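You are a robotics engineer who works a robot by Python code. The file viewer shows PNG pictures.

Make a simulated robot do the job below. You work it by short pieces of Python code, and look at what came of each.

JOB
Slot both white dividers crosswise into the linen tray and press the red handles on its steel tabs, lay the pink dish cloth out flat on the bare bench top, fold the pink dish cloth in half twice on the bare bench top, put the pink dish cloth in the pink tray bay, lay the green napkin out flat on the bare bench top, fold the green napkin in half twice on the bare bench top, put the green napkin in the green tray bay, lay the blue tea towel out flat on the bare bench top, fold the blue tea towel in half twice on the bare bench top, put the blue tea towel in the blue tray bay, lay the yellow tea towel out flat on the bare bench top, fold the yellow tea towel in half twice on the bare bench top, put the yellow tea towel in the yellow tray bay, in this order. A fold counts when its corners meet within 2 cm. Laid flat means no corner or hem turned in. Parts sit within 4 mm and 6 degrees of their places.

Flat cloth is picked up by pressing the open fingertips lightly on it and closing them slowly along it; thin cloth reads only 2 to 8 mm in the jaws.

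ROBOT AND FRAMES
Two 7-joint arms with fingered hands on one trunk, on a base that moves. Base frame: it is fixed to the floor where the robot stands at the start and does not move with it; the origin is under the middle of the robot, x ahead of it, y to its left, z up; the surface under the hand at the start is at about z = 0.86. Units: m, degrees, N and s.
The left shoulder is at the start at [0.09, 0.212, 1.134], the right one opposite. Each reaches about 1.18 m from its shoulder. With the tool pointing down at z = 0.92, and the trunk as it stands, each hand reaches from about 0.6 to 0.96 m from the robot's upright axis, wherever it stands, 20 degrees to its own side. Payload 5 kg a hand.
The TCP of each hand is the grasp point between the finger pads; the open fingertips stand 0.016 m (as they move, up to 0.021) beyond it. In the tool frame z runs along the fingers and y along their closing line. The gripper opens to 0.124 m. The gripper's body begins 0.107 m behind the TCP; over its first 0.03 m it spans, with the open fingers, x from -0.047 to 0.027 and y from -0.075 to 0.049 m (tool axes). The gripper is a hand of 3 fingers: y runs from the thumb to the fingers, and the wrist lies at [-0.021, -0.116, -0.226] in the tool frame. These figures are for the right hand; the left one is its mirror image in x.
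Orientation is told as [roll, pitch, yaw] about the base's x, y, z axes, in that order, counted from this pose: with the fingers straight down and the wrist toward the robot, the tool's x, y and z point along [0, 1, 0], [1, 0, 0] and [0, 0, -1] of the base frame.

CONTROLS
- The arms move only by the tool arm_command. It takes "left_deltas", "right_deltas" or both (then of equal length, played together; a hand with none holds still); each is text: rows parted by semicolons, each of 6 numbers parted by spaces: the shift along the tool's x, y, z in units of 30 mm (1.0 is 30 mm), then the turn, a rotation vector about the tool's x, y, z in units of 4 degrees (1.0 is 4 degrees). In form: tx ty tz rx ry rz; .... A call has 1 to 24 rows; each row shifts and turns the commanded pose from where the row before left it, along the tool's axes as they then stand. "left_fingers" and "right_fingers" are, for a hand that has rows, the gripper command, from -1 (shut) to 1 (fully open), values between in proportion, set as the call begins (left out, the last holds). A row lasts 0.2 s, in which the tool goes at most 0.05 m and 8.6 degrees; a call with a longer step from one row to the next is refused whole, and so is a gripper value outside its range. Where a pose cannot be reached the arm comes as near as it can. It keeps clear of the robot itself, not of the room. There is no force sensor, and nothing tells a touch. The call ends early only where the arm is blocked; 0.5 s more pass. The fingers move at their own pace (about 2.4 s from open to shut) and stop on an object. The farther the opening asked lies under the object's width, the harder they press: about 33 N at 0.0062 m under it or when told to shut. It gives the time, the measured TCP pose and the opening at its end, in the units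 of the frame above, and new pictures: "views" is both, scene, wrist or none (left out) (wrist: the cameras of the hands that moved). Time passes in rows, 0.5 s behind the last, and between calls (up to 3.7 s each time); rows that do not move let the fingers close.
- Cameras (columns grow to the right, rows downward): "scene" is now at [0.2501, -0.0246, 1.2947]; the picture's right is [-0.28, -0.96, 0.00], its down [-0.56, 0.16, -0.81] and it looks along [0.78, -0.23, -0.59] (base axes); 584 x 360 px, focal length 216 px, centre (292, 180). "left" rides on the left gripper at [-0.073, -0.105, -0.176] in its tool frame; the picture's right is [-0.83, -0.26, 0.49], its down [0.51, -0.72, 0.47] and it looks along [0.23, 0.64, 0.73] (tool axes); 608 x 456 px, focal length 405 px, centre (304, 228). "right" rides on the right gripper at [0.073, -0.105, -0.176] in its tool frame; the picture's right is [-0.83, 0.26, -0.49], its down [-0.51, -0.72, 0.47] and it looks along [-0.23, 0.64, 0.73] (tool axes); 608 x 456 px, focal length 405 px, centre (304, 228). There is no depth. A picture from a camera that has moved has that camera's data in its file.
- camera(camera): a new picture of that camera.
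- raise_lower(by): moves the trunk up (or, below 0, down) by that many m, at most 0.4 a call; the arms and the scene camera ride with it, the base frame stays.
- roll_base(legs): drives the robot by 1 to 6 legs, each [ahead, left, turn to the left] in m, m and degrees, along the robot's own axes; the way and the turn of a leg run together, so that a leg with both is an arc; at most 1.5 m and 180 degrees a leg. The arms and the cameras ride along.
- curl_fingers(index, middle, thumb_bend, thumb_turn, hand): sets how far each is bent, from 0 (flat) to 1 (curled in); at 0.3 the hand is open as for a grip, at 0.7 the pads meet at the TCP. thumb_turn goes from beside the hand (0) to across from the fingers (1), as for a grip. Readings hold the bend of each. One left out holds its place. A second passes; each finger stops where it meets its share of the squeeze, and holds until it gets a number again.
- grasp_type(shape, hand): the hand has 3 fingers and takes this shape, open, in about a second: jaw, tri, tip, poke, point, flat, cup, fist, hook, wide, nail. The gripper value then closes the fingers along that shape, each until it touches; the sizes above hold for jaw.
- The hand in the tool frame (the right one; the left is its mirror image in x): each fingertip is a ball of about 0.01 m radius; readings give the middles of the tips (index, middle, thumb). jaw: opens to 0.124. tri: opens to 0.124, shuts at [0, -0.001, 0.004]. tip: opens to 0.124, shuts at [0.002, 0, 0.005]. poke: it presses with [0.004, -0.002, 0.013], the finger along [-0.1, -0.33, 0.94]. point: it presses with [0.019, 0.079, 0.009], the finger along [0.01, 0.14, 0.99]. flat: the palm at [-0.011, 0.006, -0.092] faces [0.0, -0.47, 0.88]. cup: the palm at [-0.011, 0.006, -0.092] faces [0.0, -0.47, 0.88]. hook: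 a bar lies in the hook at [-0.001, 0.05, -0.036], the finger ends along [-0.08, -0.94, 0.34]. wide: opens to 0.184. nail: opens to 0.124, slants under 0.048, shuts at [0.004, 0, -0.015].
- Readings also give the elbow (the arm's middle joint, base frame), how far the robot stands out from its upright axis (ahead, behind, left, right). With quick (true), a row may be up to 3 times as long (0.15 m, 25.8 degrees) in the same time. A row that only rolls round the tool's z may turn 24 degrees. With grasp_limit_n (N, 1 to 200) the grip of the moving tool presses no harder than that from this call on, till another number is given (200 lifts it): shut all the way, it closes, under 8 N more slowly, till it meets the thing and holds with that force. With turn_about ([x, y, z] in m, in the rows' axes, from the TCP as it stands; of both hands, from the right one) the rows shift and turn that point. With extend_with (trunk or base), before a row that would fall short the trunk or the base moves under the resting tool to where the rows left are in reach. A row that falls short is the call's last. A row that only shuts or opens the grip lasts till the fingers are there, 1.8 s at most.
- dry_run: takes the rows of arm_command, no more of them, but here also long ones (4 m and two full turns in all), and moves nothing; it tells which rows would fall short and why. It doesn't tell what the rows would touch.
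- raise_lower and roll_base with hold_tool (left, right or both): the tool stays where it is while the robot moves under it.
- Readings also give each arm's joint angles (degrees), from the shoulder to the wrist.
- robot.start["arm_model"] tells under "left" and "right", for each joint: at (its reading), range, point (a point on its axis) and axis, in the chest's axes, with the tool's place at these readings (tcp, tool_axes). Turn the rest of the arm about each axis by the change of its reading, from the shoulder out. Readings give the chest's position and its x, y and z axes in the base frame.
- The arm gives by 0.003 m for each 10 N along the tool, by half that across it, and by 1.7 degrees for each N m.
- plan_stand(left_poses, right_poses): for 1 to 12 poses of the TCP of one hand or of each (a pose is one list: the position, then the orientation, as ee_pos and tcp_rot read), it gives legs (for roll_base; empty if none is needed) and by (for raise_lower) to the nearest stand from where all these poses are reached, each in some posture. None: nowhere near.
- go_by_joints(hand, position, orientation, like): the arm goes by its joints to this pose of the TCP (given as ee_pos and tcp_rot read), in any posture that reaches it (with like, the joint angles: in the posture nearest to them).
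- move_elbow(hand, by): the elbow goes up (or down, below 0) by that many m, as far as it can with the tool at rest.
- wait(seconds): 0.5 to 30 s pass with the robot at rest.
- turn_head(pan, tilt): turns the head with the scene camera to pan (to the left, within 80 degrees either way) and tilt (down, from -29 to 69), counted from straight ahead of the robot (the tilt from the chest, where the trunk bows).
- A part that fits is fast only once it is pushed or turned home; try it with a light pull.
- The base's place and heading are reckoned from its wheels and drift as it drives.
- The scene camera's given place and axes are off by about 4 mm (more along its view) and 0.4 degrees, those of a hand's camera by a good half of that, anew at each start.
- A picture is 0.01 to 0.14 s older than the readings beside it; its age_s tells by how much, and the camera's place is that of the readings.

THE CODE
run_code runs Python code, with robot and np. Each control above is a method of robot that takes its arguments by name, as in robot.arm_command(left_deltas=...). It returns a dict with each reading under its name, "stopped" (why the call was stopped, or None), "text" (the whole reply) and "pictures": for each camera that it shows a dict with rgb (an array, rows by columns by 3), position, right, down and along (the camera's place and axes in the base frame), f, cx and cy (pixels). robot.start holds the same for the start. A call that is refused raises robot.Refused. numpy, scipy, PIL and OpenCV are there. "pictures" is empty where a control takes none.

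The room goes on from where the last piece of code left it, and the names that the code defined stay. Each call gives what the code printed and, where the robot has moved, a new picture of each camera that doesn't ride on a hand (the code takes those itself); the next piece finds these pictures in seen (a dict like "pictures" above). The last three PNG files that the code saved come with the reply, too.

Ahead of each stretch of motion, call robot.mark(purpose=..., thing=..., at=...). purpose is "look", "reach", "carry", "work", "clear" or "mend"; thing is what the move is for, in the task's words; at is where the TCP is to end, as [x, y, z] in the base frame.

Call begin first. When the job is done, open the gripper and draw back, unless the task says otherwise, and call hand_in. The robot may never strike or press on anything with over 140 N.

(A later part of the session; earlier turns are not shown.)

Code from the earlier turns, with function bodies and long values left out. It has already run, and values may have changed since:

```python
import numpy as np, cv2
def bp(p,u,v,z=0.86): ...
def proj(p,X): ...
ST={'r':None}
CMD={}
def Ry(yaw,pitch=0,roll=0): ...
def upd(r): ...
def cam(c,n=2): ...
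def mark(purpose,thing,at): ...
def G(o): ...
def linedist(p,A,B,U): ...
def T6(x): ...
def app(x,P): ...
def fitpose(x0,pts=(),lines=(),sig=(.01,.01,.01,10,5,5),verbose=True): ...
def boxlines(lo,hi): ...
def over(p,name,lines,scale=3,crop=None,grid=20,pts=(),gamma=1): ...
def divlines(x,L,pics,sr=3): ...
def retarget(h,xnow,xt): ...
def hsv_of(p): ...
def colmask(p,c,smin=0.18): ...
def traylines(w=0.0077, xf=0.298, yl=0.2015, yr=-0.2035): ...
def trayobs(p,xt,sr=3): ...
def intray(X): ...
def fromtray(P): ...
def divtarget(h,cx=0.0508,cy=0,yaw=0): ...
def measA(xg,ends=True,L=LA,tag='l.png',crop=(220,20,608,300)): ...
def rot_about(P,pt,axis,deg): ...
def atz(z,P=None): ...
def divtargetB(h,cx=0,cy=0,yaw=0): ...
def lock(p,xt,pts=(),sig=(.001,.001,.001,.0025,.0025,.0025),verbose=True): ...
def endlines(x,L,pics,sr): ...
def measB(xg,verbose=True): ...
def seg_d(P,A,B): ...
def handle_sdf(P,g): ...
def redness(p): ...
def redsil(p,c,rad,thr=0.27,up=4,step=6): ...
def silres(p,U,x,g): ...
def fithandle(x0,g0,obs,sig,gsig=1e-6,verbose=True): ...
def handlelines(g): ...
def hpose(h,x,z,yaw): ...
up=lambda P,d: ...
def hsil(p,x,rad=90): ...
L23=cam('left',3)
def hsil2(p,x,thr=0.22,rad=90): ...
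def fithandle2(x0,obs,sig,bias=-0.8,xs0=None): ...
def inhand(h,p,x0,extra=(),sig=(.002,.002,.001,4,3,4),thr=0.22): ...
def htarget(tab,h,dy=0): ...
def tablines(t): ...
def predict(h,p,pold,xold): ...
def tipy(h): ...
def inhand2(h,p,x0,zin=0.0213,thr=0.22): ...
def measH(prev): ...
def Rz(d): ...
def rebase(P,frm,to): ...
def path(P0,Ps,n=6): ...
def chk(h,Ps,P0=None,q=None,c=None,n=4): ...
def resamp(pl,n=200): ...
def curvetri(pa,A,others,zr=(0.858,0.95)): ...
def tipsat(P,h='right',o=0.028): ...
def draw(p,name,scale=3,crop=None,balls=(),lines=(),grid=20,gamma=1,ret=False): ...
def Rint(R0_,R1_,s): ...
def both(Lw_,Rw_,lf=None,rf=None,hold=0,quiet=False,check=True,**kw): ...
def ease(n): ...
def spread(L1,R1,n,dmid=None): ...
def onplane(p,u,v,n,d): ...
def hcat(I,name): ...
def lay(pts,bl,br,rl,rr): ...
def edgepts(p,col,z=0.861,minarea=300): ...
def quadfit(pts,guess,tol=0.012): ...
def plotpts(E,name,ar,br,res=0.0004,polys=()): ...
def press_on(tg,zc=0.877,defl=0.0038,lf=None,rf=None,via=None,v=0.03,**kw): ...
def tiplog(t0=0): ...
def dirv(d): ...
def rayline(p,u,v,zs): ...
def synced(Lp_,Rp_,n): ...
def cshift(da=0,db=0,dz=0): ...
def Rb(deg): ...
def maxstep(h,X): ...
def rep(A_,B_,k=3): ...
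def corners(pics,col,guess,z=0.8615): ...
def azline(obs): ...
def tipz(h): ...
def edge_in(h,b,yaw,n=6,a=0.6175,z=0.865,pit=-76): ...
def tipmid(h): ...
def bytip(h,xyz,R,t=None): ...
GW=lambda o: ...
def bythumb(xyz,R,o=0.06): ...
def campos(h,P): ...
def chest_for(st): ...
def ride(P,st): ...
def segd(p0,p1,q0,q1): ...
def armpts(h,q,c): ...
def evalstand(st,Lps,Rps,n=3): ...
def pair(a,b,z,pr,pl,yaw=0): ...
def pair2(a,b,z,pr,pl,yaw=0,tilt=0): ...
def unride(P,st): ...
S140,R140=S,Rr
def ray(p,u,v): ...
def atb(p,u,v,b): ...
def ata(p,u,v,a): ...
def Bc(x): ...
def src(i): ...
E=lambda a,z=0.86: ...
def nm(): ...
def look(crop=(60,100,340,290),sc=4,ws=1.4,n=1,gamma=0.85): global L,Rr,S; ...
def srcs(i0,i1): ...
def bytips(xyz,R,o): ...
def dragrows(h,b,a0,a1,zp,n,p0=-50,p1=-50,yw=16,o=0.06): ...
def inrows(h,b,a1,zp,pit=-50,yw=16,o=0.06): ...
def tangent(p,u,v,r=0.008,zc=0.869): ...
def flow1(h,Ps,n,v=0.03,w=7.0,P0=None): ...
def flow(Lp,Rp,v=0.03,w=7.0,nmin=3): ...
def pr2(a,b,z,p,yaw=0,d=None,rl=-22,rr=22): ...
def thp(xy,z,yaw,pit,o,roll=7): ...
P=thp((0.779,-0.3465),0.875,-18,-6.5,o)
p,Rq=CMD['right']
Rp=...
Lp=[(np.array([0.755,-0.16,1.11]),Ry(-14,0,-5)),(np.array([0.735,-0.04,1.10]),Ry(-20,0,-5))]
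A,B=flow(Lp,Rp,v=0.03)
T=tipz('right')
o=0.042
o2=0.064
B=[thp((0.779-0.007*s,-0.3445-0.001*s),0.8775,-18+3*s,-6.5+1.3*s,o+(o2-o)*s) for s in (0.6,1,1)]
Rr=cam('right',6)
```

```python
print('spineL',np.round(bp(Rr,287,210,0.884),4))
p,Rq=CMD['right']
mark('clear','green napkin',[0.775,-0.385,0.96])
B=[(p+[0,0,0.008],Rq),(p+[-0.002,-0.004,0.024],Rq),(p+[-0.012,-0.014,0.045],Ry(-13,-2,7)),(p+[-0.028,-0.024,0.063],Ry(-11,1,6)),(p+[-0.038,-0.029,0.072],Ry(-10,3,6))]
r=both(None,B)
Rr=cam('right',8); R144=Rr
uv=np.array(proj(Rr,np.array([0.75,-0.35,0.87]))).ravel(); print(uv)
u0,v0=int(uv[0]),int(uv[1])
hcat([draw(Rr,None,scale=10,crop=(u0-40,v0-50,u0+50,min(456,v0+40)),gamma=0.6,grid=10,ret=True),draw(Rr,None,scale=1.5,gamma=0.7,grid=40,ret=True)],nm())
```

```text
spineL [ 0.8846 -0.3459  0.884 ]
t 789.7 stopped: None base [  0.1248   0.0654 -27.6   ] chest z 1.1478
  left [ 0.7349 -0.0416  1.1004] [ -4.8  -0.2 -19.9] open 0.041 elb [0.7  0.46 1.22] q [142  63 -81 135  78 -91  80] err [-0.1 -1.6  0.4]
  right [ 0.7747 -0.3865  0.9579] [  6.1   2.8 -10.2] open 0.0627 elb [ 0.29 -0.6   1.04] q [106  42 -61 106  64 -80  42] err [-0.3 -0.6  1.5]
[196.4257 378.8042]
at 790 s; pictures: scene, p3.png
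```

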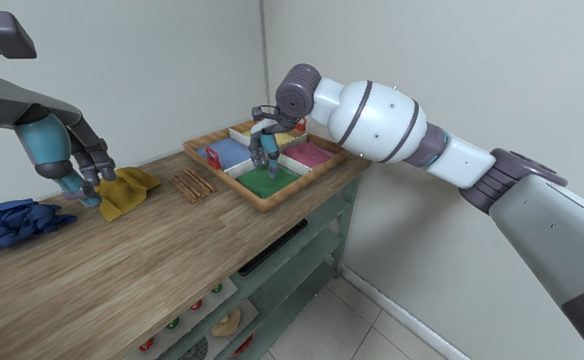

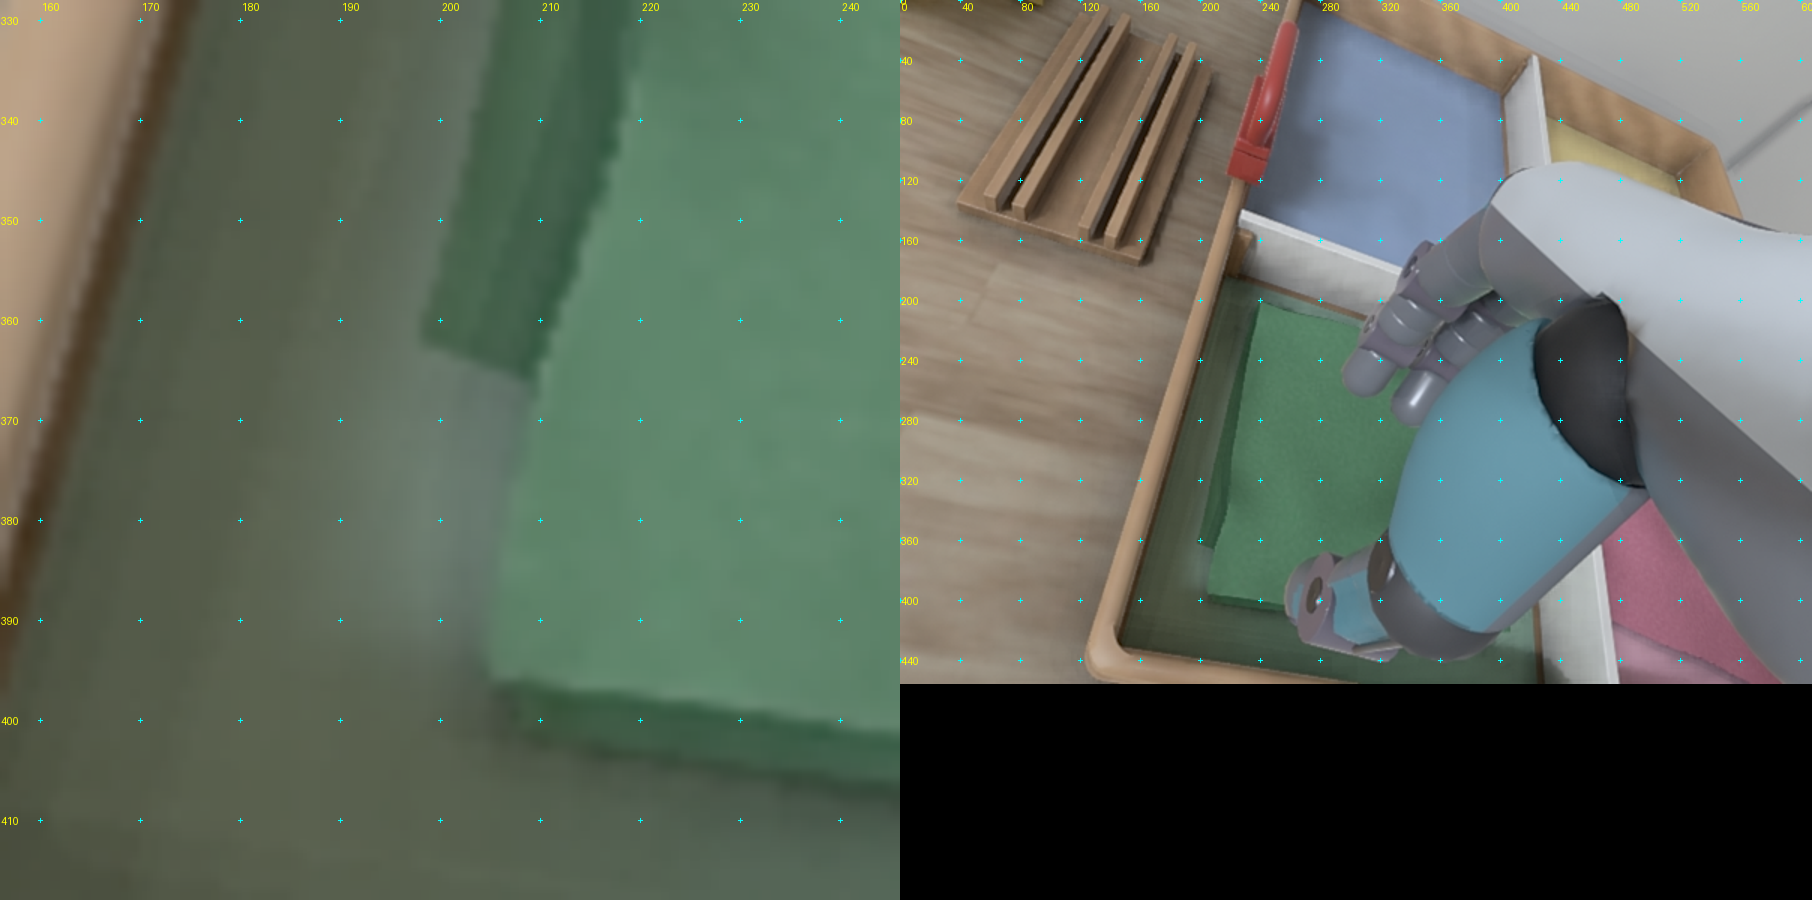

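```python
for n_,u,v,z in [('lower',198,362.5,0.867),('top',205,396,0.8755),('third',206.5,402,0.872),('spineL',240,203,0.884)]:
    print(n_,np.round(bp(Rr,u,v,z),4))
draw(Rr,nm(),scale=5,crop=(130,180,440,456),gamma=0.6,grid=20)
```

```text
lower [ 0.7607 -0.3487  0.867 ]
top [ 0.7401 -0.3571  0.8755]
third [ 0.7376 -0.3594  0.872 ]
spineL [ 0.8819 -0.346   0.884 ]
at 790 s; pictures: p4.png
```

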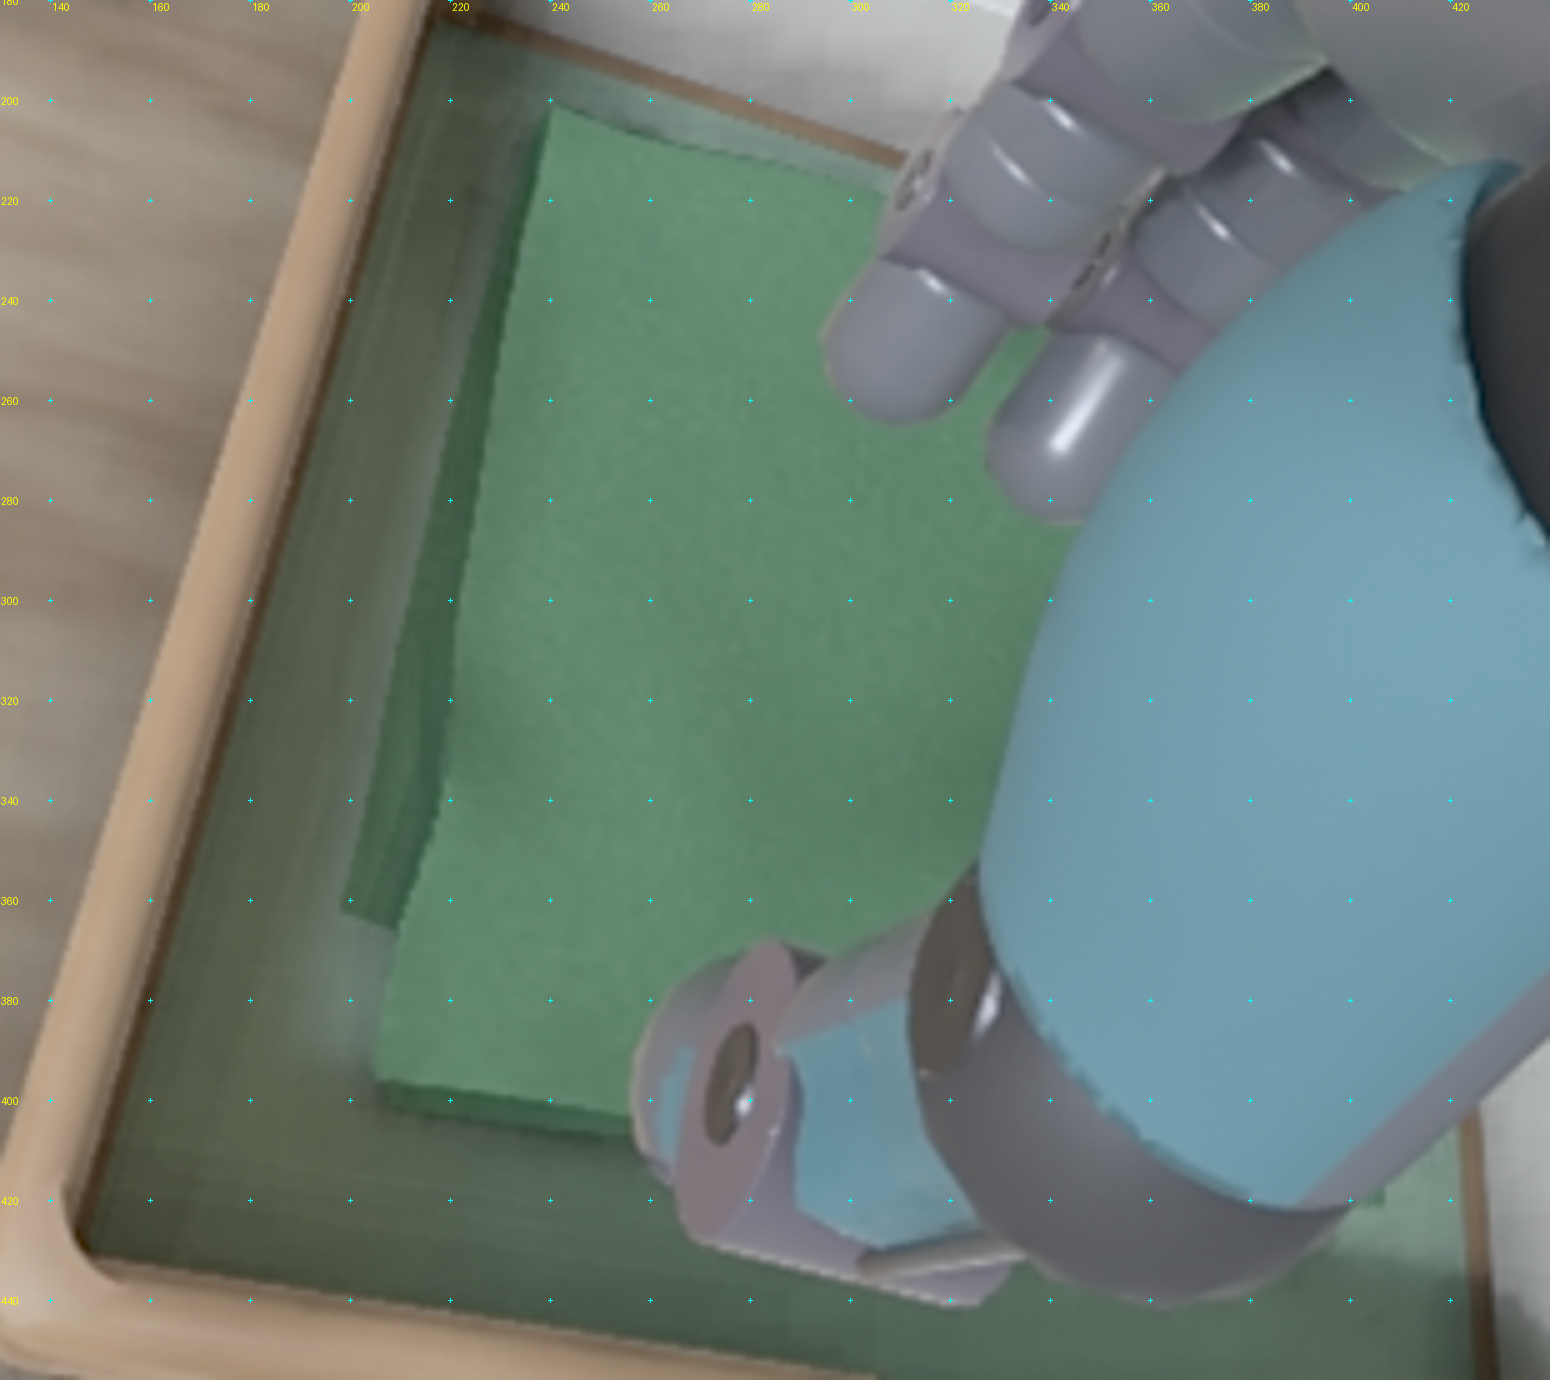

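```python
o=0.042
tb=(0.773,-0.3445)
P=thp(tb,0.887,-17,-3.6,o,5); print(np.round(tipsat(P,'right',o),4))
_,B=flow(None,[thp((0.768,-0.356),0.915,-15,-2,o,5),P],v=0.022)
mark('mend','green napkin',P[0]-[0,0,0.01])
r=both(None,B,rf=G(o),hold=1); print(np.round(tipz('right'),4).tolist(),ST['r']['right_bend'])
Rr=cam('right',4); T=tipz('right')
draw(Rr,nm(),scale=5,crop=(220,180,420,456),gamma=0.6,grid=20,balls=[np.r_[T[2][:2],0.867,0.002],np.r_[T[1][:2],0.876,0.002],np.r_[T[0][:2],0.876,0.002]])
```

```text
[[ 0.8356 -0.3551  0.8897]
 [ 0.8287 -0.378   0.8876]
 [ 0.773  -0.3445  0.887 ]]
t 791.5 stopped: None base [  0.1249   0.0655 -27.6   ] chest z 1.147
  left [ 0.735  -0.0416  1.1005] [ -4.8  -0.3 -20. ] open 0.041 elb [0.7  0.46 1.22] q [142  63 -81 135  78 -91  80] err [ 0.  -1.6  0.5]
  right [ 0.802  -0.3556  0.893 ] [  5.   -3.6 -17. ] open 0.0424 elb [ 0.3  -0.59  1.  ] q [102  40 -65 109  47 -77  55] err [-1.3 -1.5  1. ]
[[0.8351, -0.3566, 0.8908], [0.8278, -0.3789, 0.8888], [0.7714, -0.3459, 0.8881]] [0.56, 0.56, 0.56, 1.0]
at 792 s; pictures: scene, p5.png
```

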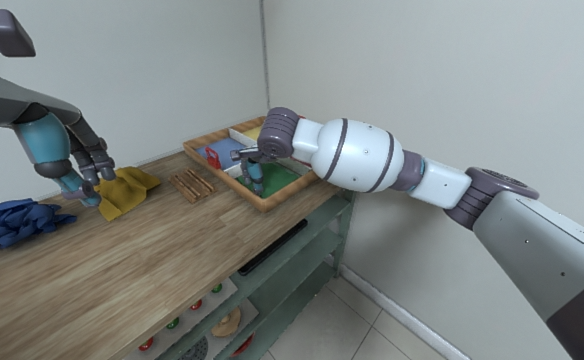

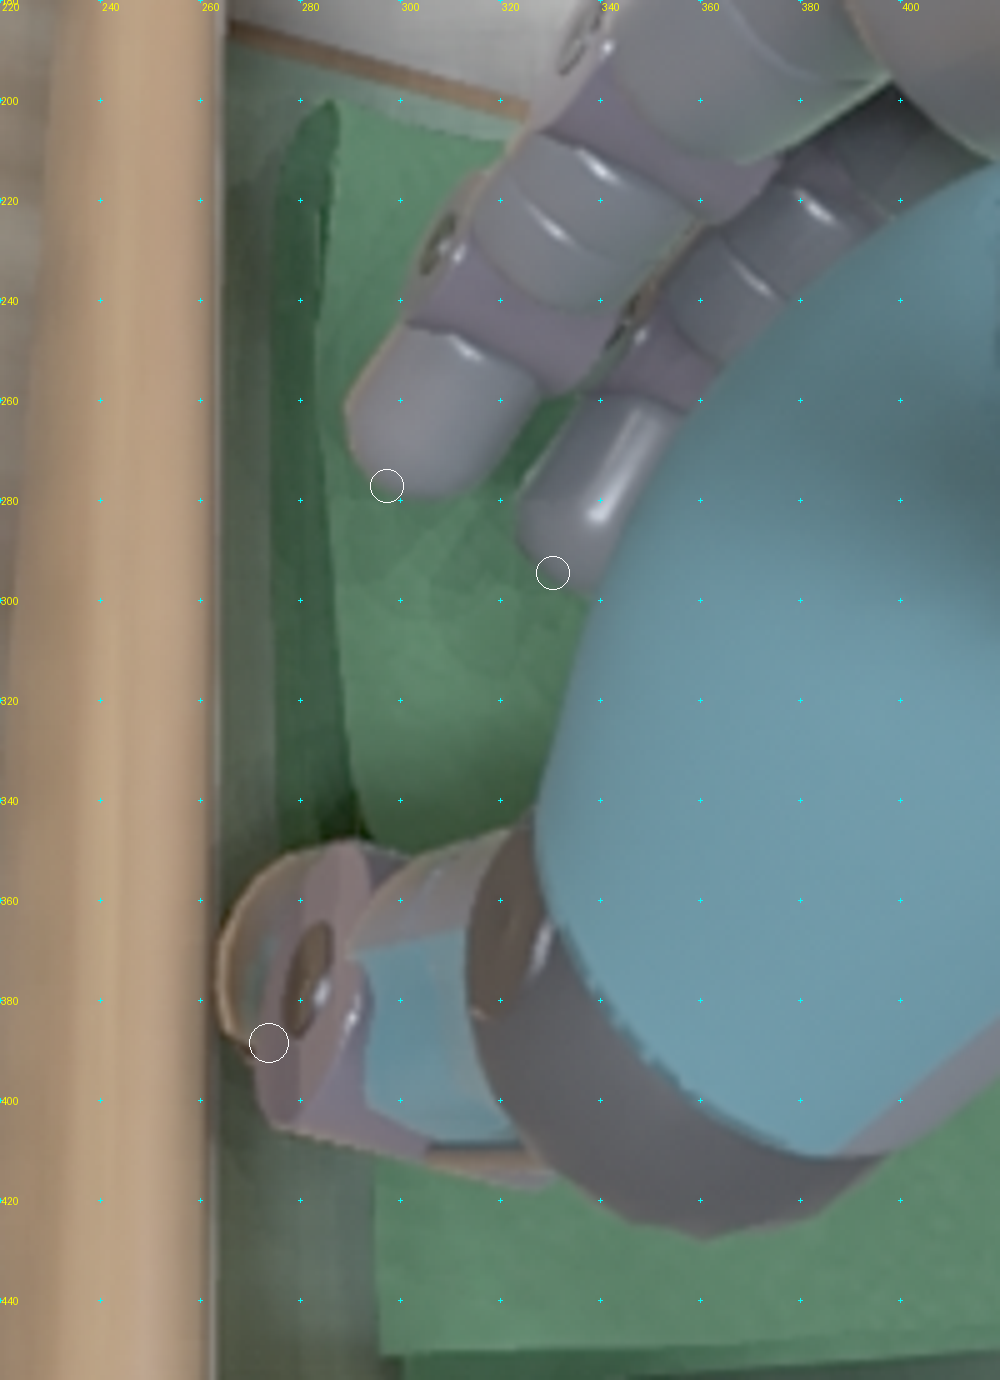

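```python
tb=(0.774,-0.3438)
B=[thp(tb,z,-17,-3.6,o,5) for z in (0.880,0.8745,0.8745)]
r=both(None,B,quiet=True); print(np.round(tipz('right'),4).tolist())
r=upd(robot.curl_fingers(index=0.45,middle=0.45,hand='right')); print(np.round(tipz('right'),4).tolist(),ST['r']['right_bend'])
Rr=cam('right',6)
draw(Rr,nm(),scale=5,crop=(220,180,420,456),gamma=0.6,grid=20)
```

```text
[[0.8362, -0.3544, 0.8812], [0.8288, -0.3768, 0.8792], [0.7724, -0.3438, 0.8785]]
[[0.8526, -0.3586, 0.8817], [0.8438, -0.382, 0.88], [0.7725, -0.3436, 0.8786]] [0.45, 0.46, 0.55, 1.0]
at 794 s; pictures: scene, p6.png
```

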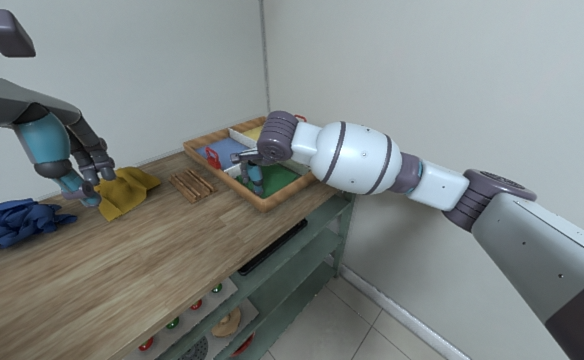

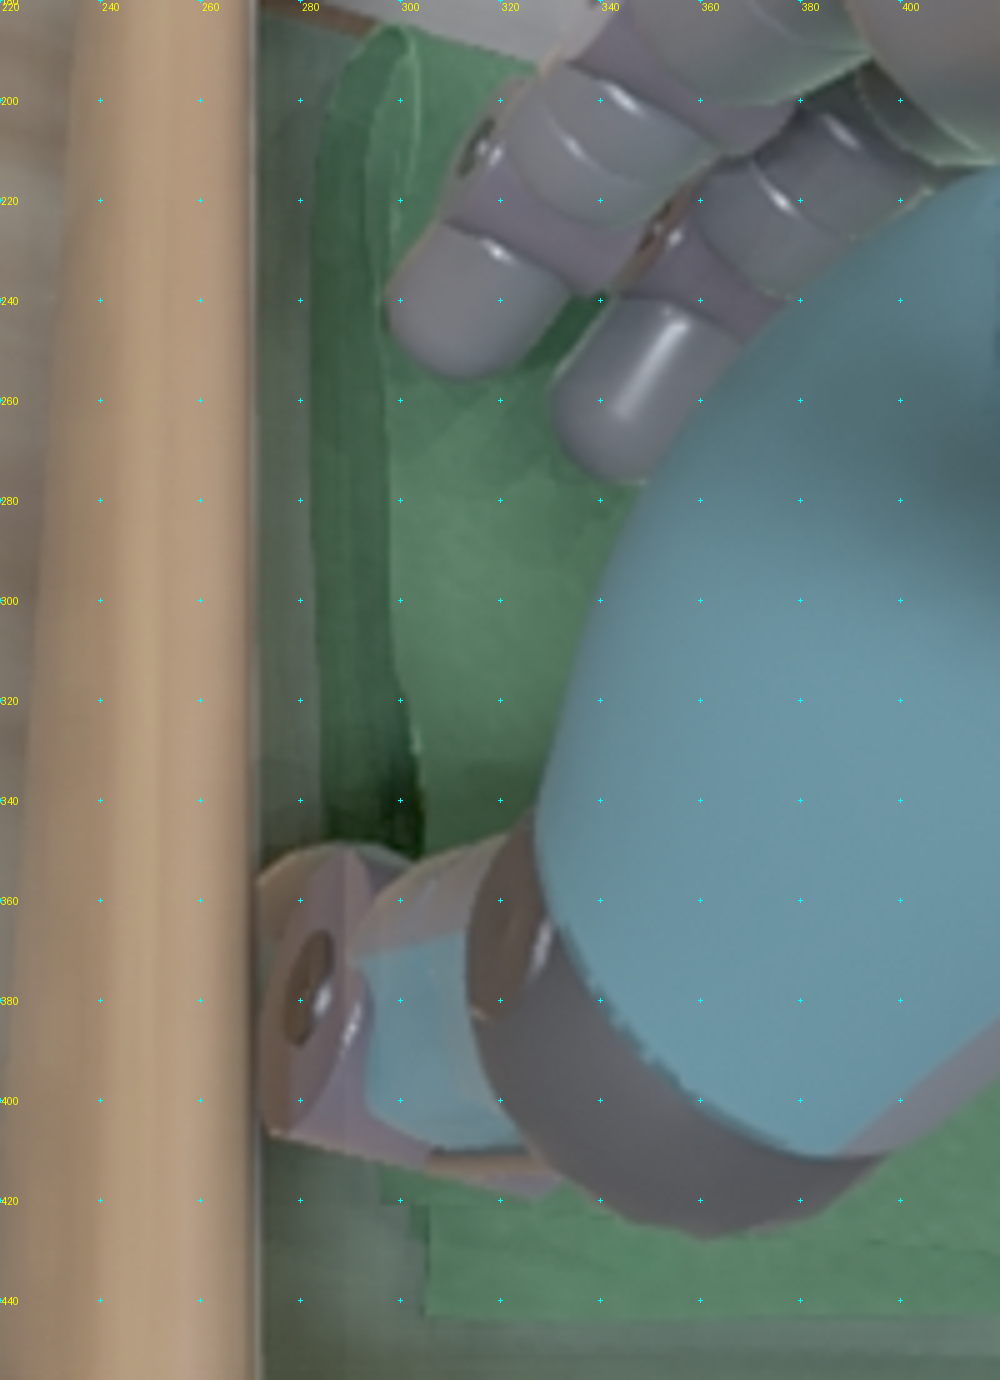

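```python
Rr=cam('right',10); R145=Rr
draw(Rr,nm(),scale=12,crop=(262,390,382,456),gamma=0.55,grid=10)
for n_,u,v,z in [('l2',295.5,420.5,0.870),('top',305,443,0.8745),('top2',304,428,0.876)]:
    print(n_,np.round(bp(Rr,u,v,z),4))
print(np.round(proj(Rr,np.array([0.7607,-0.3487,0.867])),1),np.round(bp(Rr,299,185,0.884),4))
```

```text
l2 [ 0.7535 -0.351   0.87  ]
top [ 0.7433 -0.3535  0.8745]
top2 [ 0.7492 -0.3525  0.876 ]
[288.3 405.5] [ 0.8934 -0.3497  0.884 ]
at 794 s; pictures: p7.png
```

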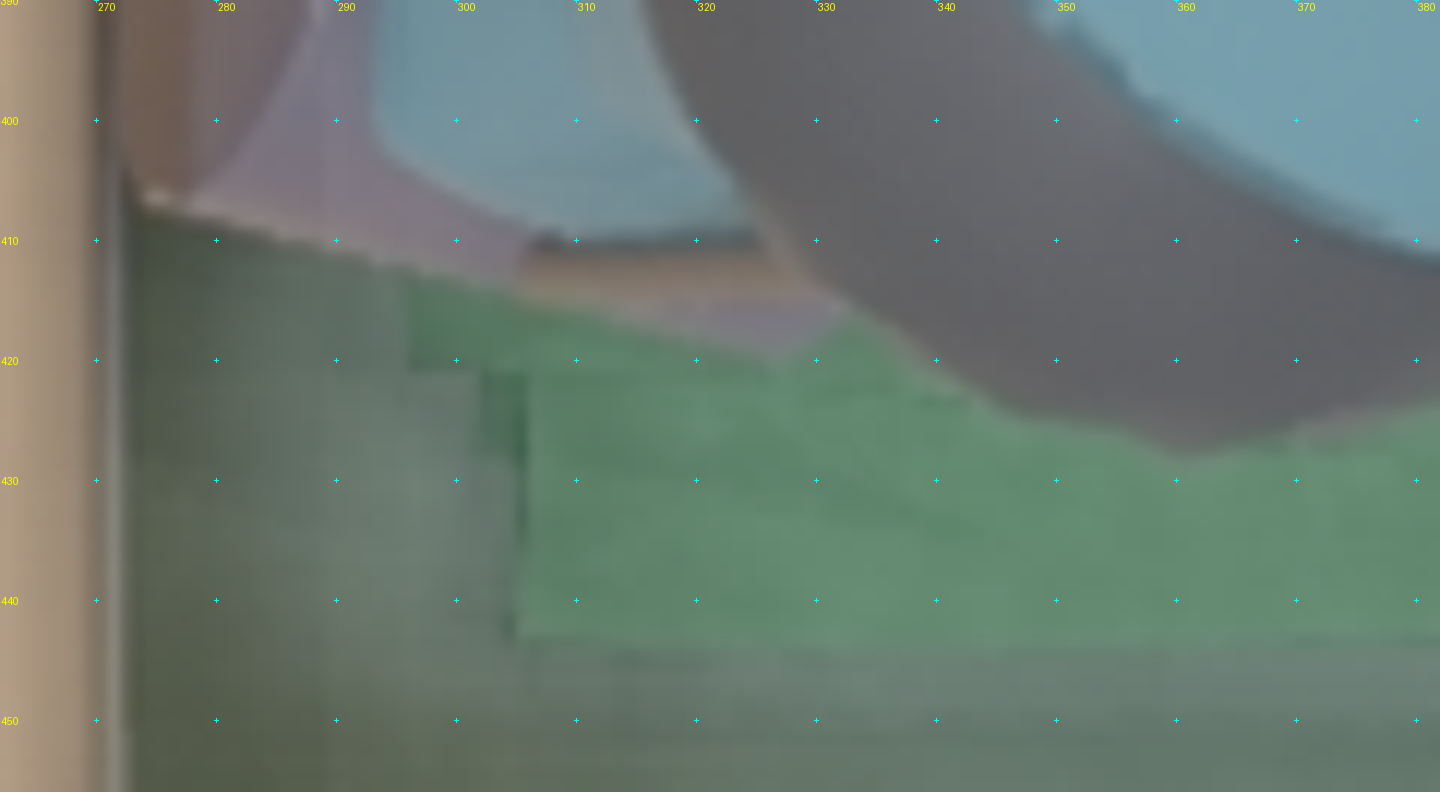

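```python
r=upd(robot.curl_fingers(index=0.385,middle=0.385,hand='right')); print(np.round(tipz('right'),4).tolist(),ST['r']['right_bend'])
p,Rq=CMD['right']
mark('clear','green napkin',[0.775,-0.385,0.96])
B=[(p+[0,0,0.010],Rq),(p+[-0.001,-0.003,0.026],Rq),(p+[-0.010,-0.012,0.048],Ry(-13,-1,5)),(p+[-0.024,-0.022,0.068],Ry(-11,2,5)),(p+[-0.033,-0.028,0.078],Ry(-10,3,5))]
r=both(None,B)
Rr=cam('right',8); R146=Rr
uv=np.array(proj(Rr,np.array([0.755,-0.35,0.87]))).ravel(); print(uv)
u0,v0=int(uv[0]),int(uv[1])
hcat([draw(Rr,None,scale=10,crop=(u0-40,v0-50,u0+50,min(456,v0+40)),gamma=0.6,grid=10,ret=True),draw(Rr,None,scale=3,crop=(130,160,440,456),gamma=0.7,grid=40,ret=True)],nm())
```

```text
[[0.8622, -0.362, 0.8825], [0.855, -0.3855, 0.8806], [0.7725, -0.3436, 0.8786]] [0.38, 0.38, 0.52, 1.0]
t 796.0 stopped: None base [  0.1249   0.0655 -27.6   ] chest z 1.1453
  left [ 0.7345 -0.0417  1.1028] [ -4.8  -0.2 -20. ] open 0.041 elb [0.7  0.46 1.22] q [142  63 -81 135  78 -91  80] err [-0.5 -1.7  2.8]
  right [ 0.7726 -0.3807  0.9578] [  5.4   2.9 -10.3] open 0.0759 elb [ 0.29 -0.6   1.04] q [107  42 -62 107  63 -81  43] err [1.3 0.6 0.3]
[207.3109 365.6613]
at 796 s; pictures: scene, p8.png
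```

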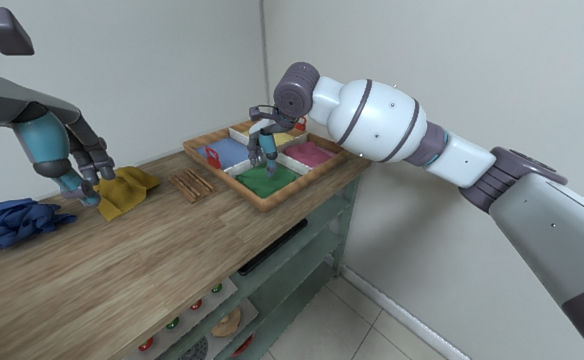

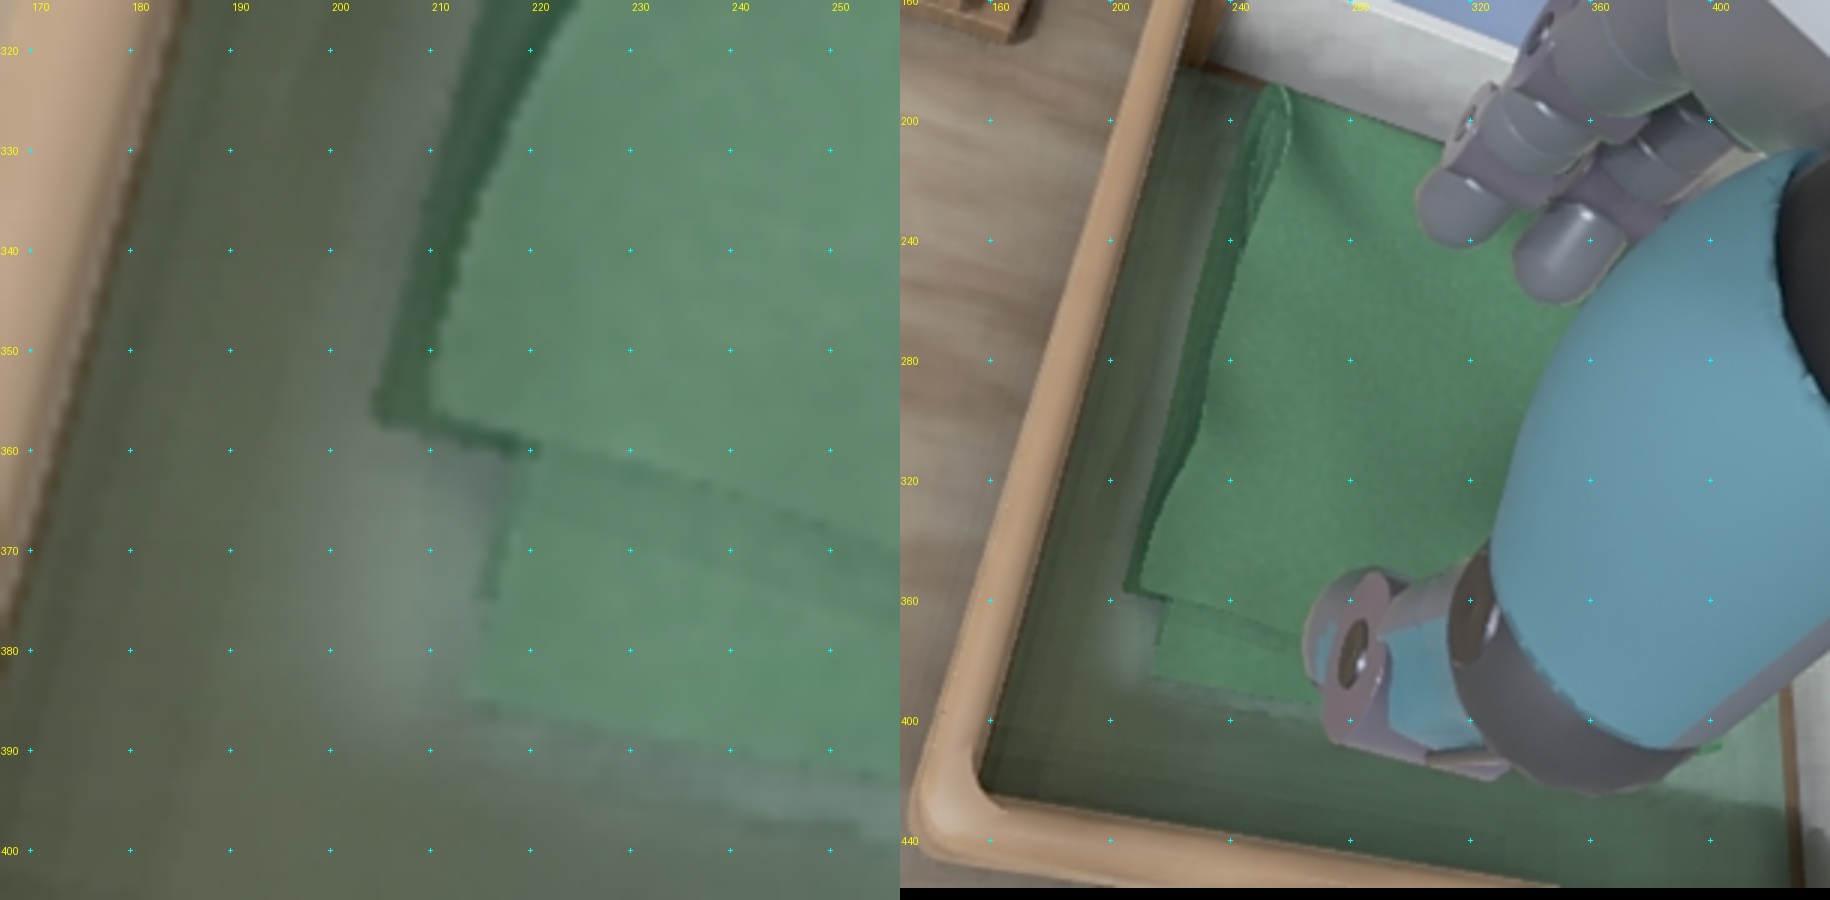

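```python
C={n_:bp(Rr,u,v,z) for n_,u,v,z in [('l1',204,357.3,0.8675),('l4',210,356,0.877),('l3',213.5,385,0.873),('l2',214.7,375,0.870)]}
for k,v in C.items(): print(k,np.round(v,4))
import itertools
for a_,b_ in itertools.combinations(C,2): print(a_,b_,round(float(np.linalg.norm(C[a_]-C[b_])),4),round(float(np.linalg.norm((C[a_]-C[b_])[:2])),4))
```

```text
l1 [ 0.7603 -0.3469  0.8675]
l4 [ 0.7595 -0.3491  0.877 ]
l3 [ 0.7436 -0.3564  0.873 ]
l2 [ 0.7504 -0.3562  0.87  ]
l1 l4 0.0098 0.0024
l1 l3 0.02 0.0192
l1 l2 0.0138 0.0136
l4 l3 0.0179 0.0174
l4 l2 0.0135 0.0115
l3 l2 0.0074 0.0068
at 796 s; pictures: none, as the robot has not moved
```

```python
mark('mend','green napkin',[0.778,-0.359,0.883])
r=upd(robot.curl_fingers(index=0.54,middle=0.95,thumb_bend=0.54,hand='right')); F=np.array(ST['r']['right_fingertips']); print(F,ST['r']['right_bend'])
print('l1 hem',[np.round(bp(R146,u,v,0.8675),4).tolist() for u,v in [(215,316),(223,280),(233,240)]])
print('l4 hem',[np.round(bp(R146,u,v,0.877),4).tolist() for u,v in [(225,316),(232,280),(243,240)]])
def two(Tt,Ti,F,roll=0):
    from scipy.optimize import least_squares
    f=lambda x:(lambda d,e:d/np.linalg.norm(d)-e/np.linalg.norm(e))(Ry(x[0],x[1],roll)@(F[0]-F[2]),np.array(Ti)-np.array(Tt))
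    x=least_squares(f,[0,0]).x; R=Ry(x[0],x[1],roll); return (np.array(Tt)-R@F[2],R),x
P,x=two((0.7455,-0.361,0.887),(0.812,-0.3465,0.887),F,3); print(np.round(P[0],4),x,np.round([P[0]+P[1]@f for f in F],4))
```

```text
[[ 0.0094  0.0347  0.0045]
 [-0.016   0.0322  0.0006]
 [-0.0013 -0.0363  0.0039]] [0.54, 0.57, 0.54, 1.0]
l1 hem [[0.7895, -0.347, 0.8675], [0.8177, -0.346, 0.8675], [0.8532, -0.3455, 0.8675]]
l4 hem [[0.7878, -0.3523, 0.877], [0.8152, -0.3509, 0.877], [0.8503, -0.3517, 0.877]]
[ 0.7817 -0.3576  0.891 ] [ 3.7171 -0.0316] [[ 0.8157 -0.3457  0.887 ]
 [ 0.8148 -0.3714  0.8896]
 [ 0.7455 -0.361   0.887 ]]
at 797 s; pictures: scene
```

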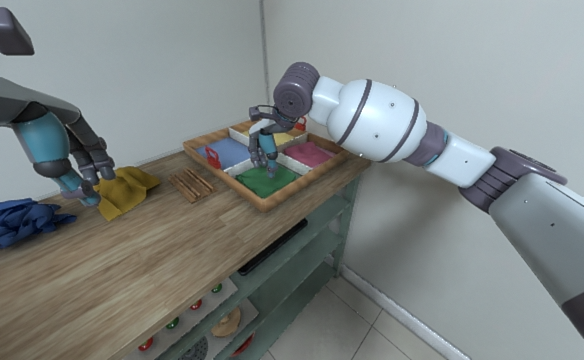

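```python
Ph=(P[0]+[0,0,0.004],P[1])
_,B=flow(None,[(P[0]+[-0.002,-0.006,0.03],Ry(1,0.5,3.5)),Ph],v=0.014)
r=both(None,B); F=np.array(ST['r']['right_fingertips']); print(F,ST['r']['right_bend']); print(np.round(tipz('right'),4).tolist())
Rr=cam('right',4); T=tipz('right')
draw(Rr,nm(),scale=4,crop=(180,160,440,456),gamma=0.6,grid=20,balls=[np.r_[T[2][:2],0.870,0.002],np.r_[T[0][:2],0.8675,0.002]])
```

```text
t 799.3 stopped: None base [  0.1249   0.0655 -27.6   ] chest z 1.1458
  left [ 0.7345 -0.0417  1.1029] [ -4.8  -0.2 -20. ] open 0.041 elb [0.7  0.46 1.22] q [142  63 -81 135  78 -91  80] err [-0.5 -1.7  2.9]
  right [ 0.7817 -0.3568  0.8931] [3.  0.3 3.5] open 0.0562 elb [ 0.29 -0.59  1.01] q [102  42 -64 107  63 -71  30] err [ 0.   0.7 -1.9]
[[ 0.0094  0.0347  0.0045]
 [-0.0141 -0.0055 -0.0235]
 [-0.0013 -0.0363  0.0039]] [0.54, 0.8, 0.57, 1.0]
[[0.8157, -0.3451, 0.8889], [0.7773, -0.3725, 0.9159], [0.7455, -0.3602, 0.8893]]
at 799 s; pictures: scene, p9.png
```

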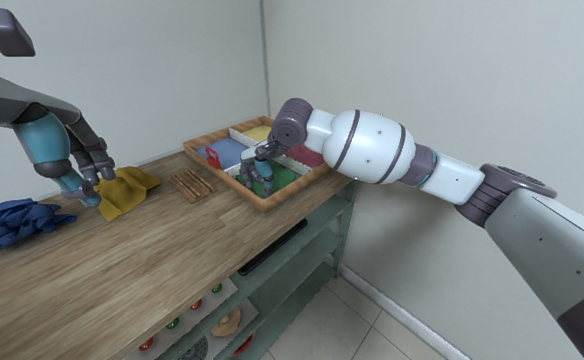

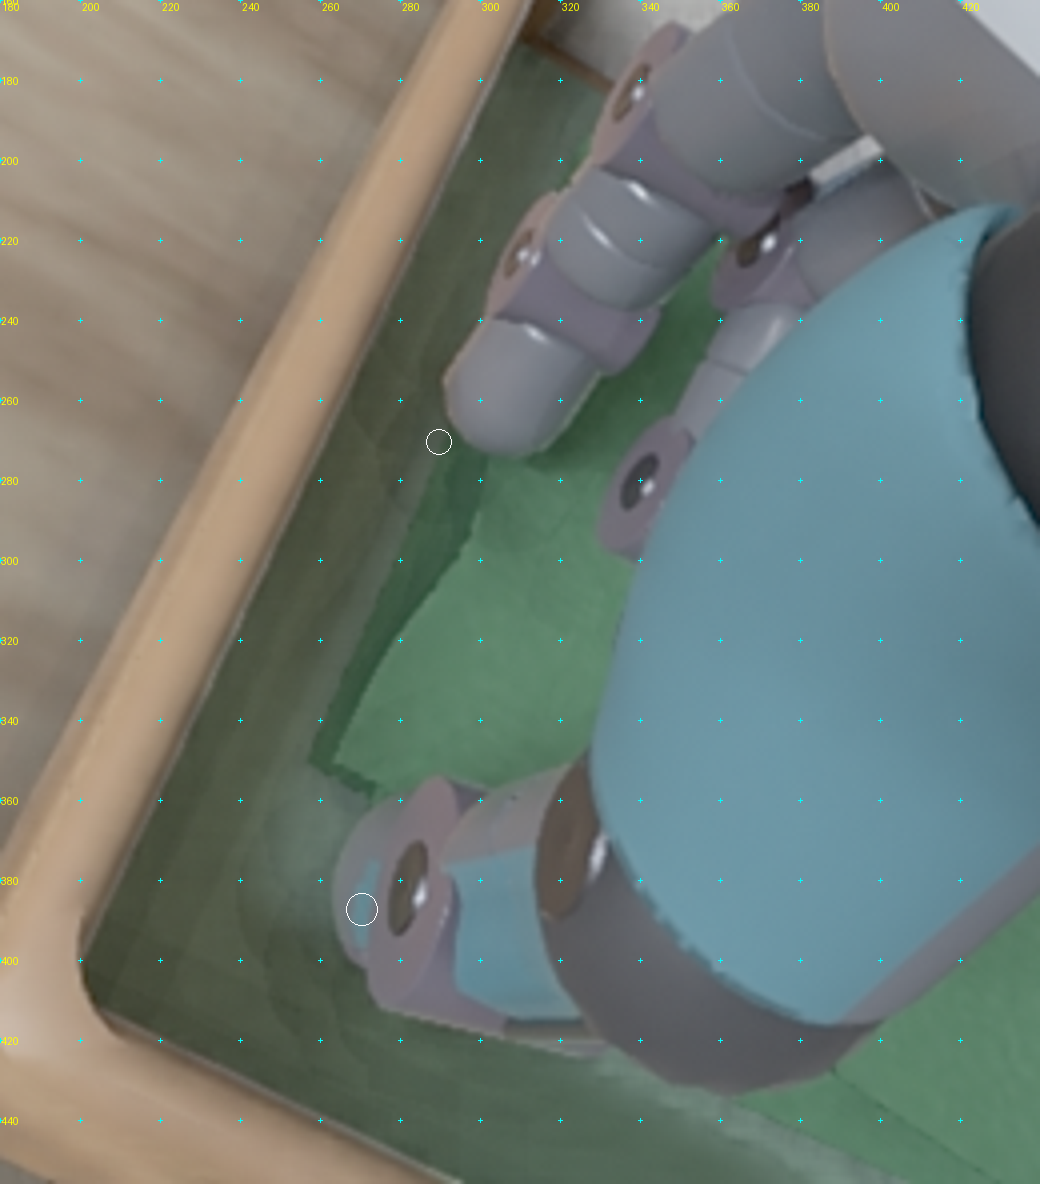

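```python
p,Rq=CMD['right']
B=[(p+[0.0005,-0.0027,dz],Rq) for dz in (-0.007,-0.0135,-0.0135)]
r=both(None,B,quiet=True); print(np.round(tipz('right'),4).tolist())
r=upd(robot.curl_fingers(index=0.598,hand='right')); print(np.round(tipz('right'),4).tolist(),ST['r']['right_bend'])
p,Rq=CMD['right']
mark('clear','green napkin',[0.775,-0.385,0.96])
B=[(p+[0,0,0.010],Rq),(p+[-0.001,-0.003,0.026],Rq),(p+[-0.003,-0.012,0.048],Ry(0,1,4)),(p+[-0.006,-0.020,0.068],Ry(-5,2,5)),(p+[-0.008,-0.024,0.078],Ry(-8,3,5))]
r=both(None,B)
Rr=cam('right',8); R147=Rr
uv=np.array(proj(Rr,np.array([0.755,-0.35,0.87]))).ravel(); print(uv)
u0,v0=int(uv[0]),int(uv[1])
hcat([draw(Rr,None,scale=10,crop=(u0-40,v0-50,u0+50,min(456,v0+40)),gamma=0.6,grid=10,ret=True),draw(Rr,None,scale=3,crop=(130,160,440,456),gamma=0.7,grid=40,ret=True)],nm())
```

```text
[[0.8166, -0.3494, 0.8785], [0.7652, -0.3792, 0.9248], [0.7463, -0.3643, 0.8785]]
[[0.8083, -0.3518, 0.8784], [0.7671, -0.3786, 0.937], [0.7463, -0.3643, 0.8786]] [0.59, 0.93, 0.55, 1.0]
t 803.3 stopped: None base [  0.1249   0.0655 -27.6   ] chest z 1.1459
  left [ 0.7344 -0.0417  1.1028] [ -4.8  -0.2 -20.1] open 0.041 elb [0.7  0.46 1.22] q [142  63 -81 135  78 -91  80] err [-0.6 -1.7  2.8]
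  right [ 0.7758 -0.3844  0.9584] [ 5.2  2.8 -7.9] open 0.0482 elb [ 0.29 -0.6   1.04] q [107  42 -62 106  65 -80  40] err [ 1.7 -0.1 -1.1]
[198.9094 368.3686]
at 803 s; pictures: scene, p10.png
```

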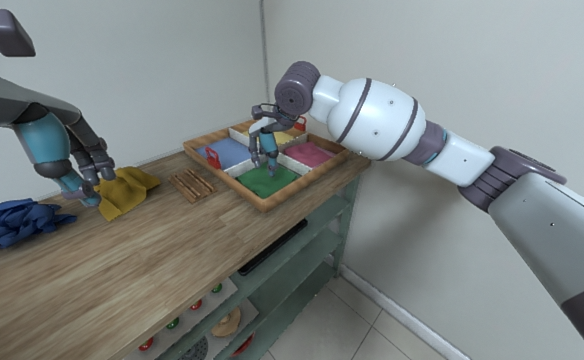

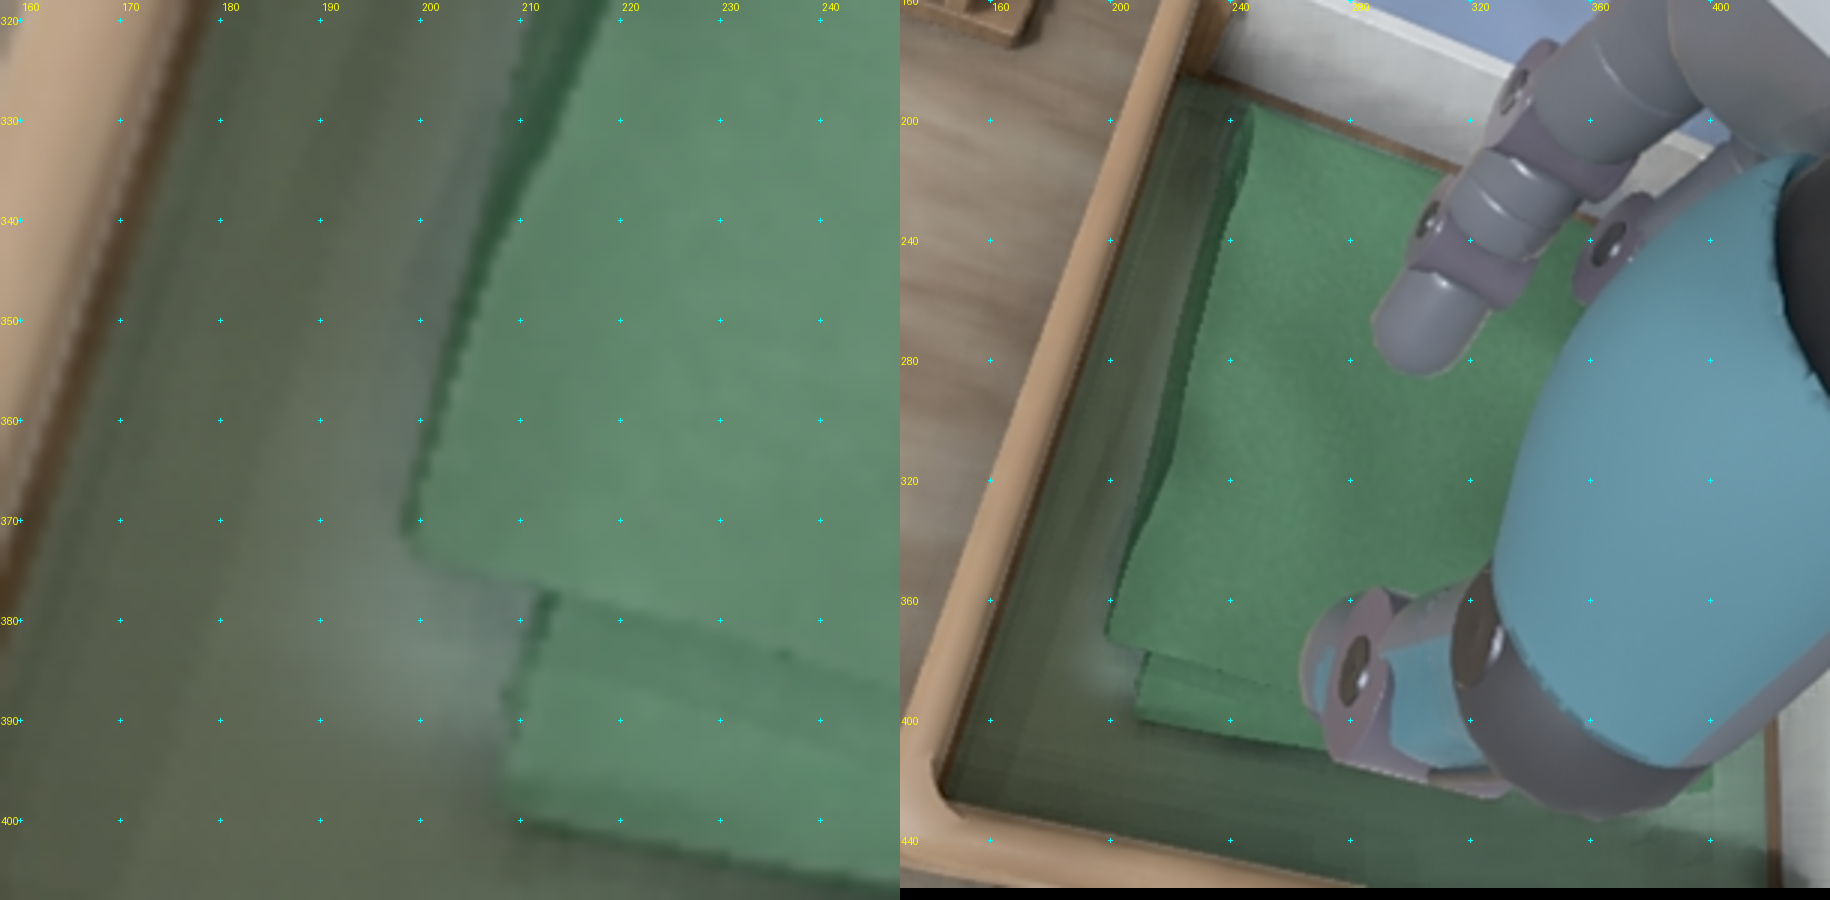

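```python
C={n_:bp(Rr,u,v,z) for n_,u,v,z in [('l1',197.7,372,0.8675),('l4',199,373.8,0.877),('l3',208.2,399.3,0.873),('l2',208.2,390.5,0.870)]}
for k,v in C.items(): print(k,np.round(v,4))
for a_,b_ in itertools.combinations(C,2): print(a_,b_,round(float(np.linalg.norm(C[a_]-C[b_])),4),round(float(np.linalg.norm((C[a_]-C[b_])[:2])),4))
L=cam('left',3)
hcat([draw(R140,None,scale=5,crop=(0,0,330,200),gamma=0.7,grid=20,ret=True)],nm())
hcat([draw(L23,None,scale=1.5,gamma=0.7,grid=40,ret=True),draw(L,None,scale=1.5,gamma=0.7,grid=40,ret=True)],nm())
```

```text
l1 [ 0.7533 -0.3503  0.8675]
l4 [ 0.7502 -0.3502  0.877 ]
l3 [ 0.738  -0.3609  0.873 ]
l2 [ 0.7436 -0.3599  0.87  ]
l1 l4 0.01 0.0031
l1 l3 0.0194 0.0186
l1 l2 0.0139 0.0136
l4 l3 0.0167 0.0162
l4 l2 0.0137 0.0117
l3 l2 0.0064 0.0057
at 803 s; pictures: p11.png, p12.png
```

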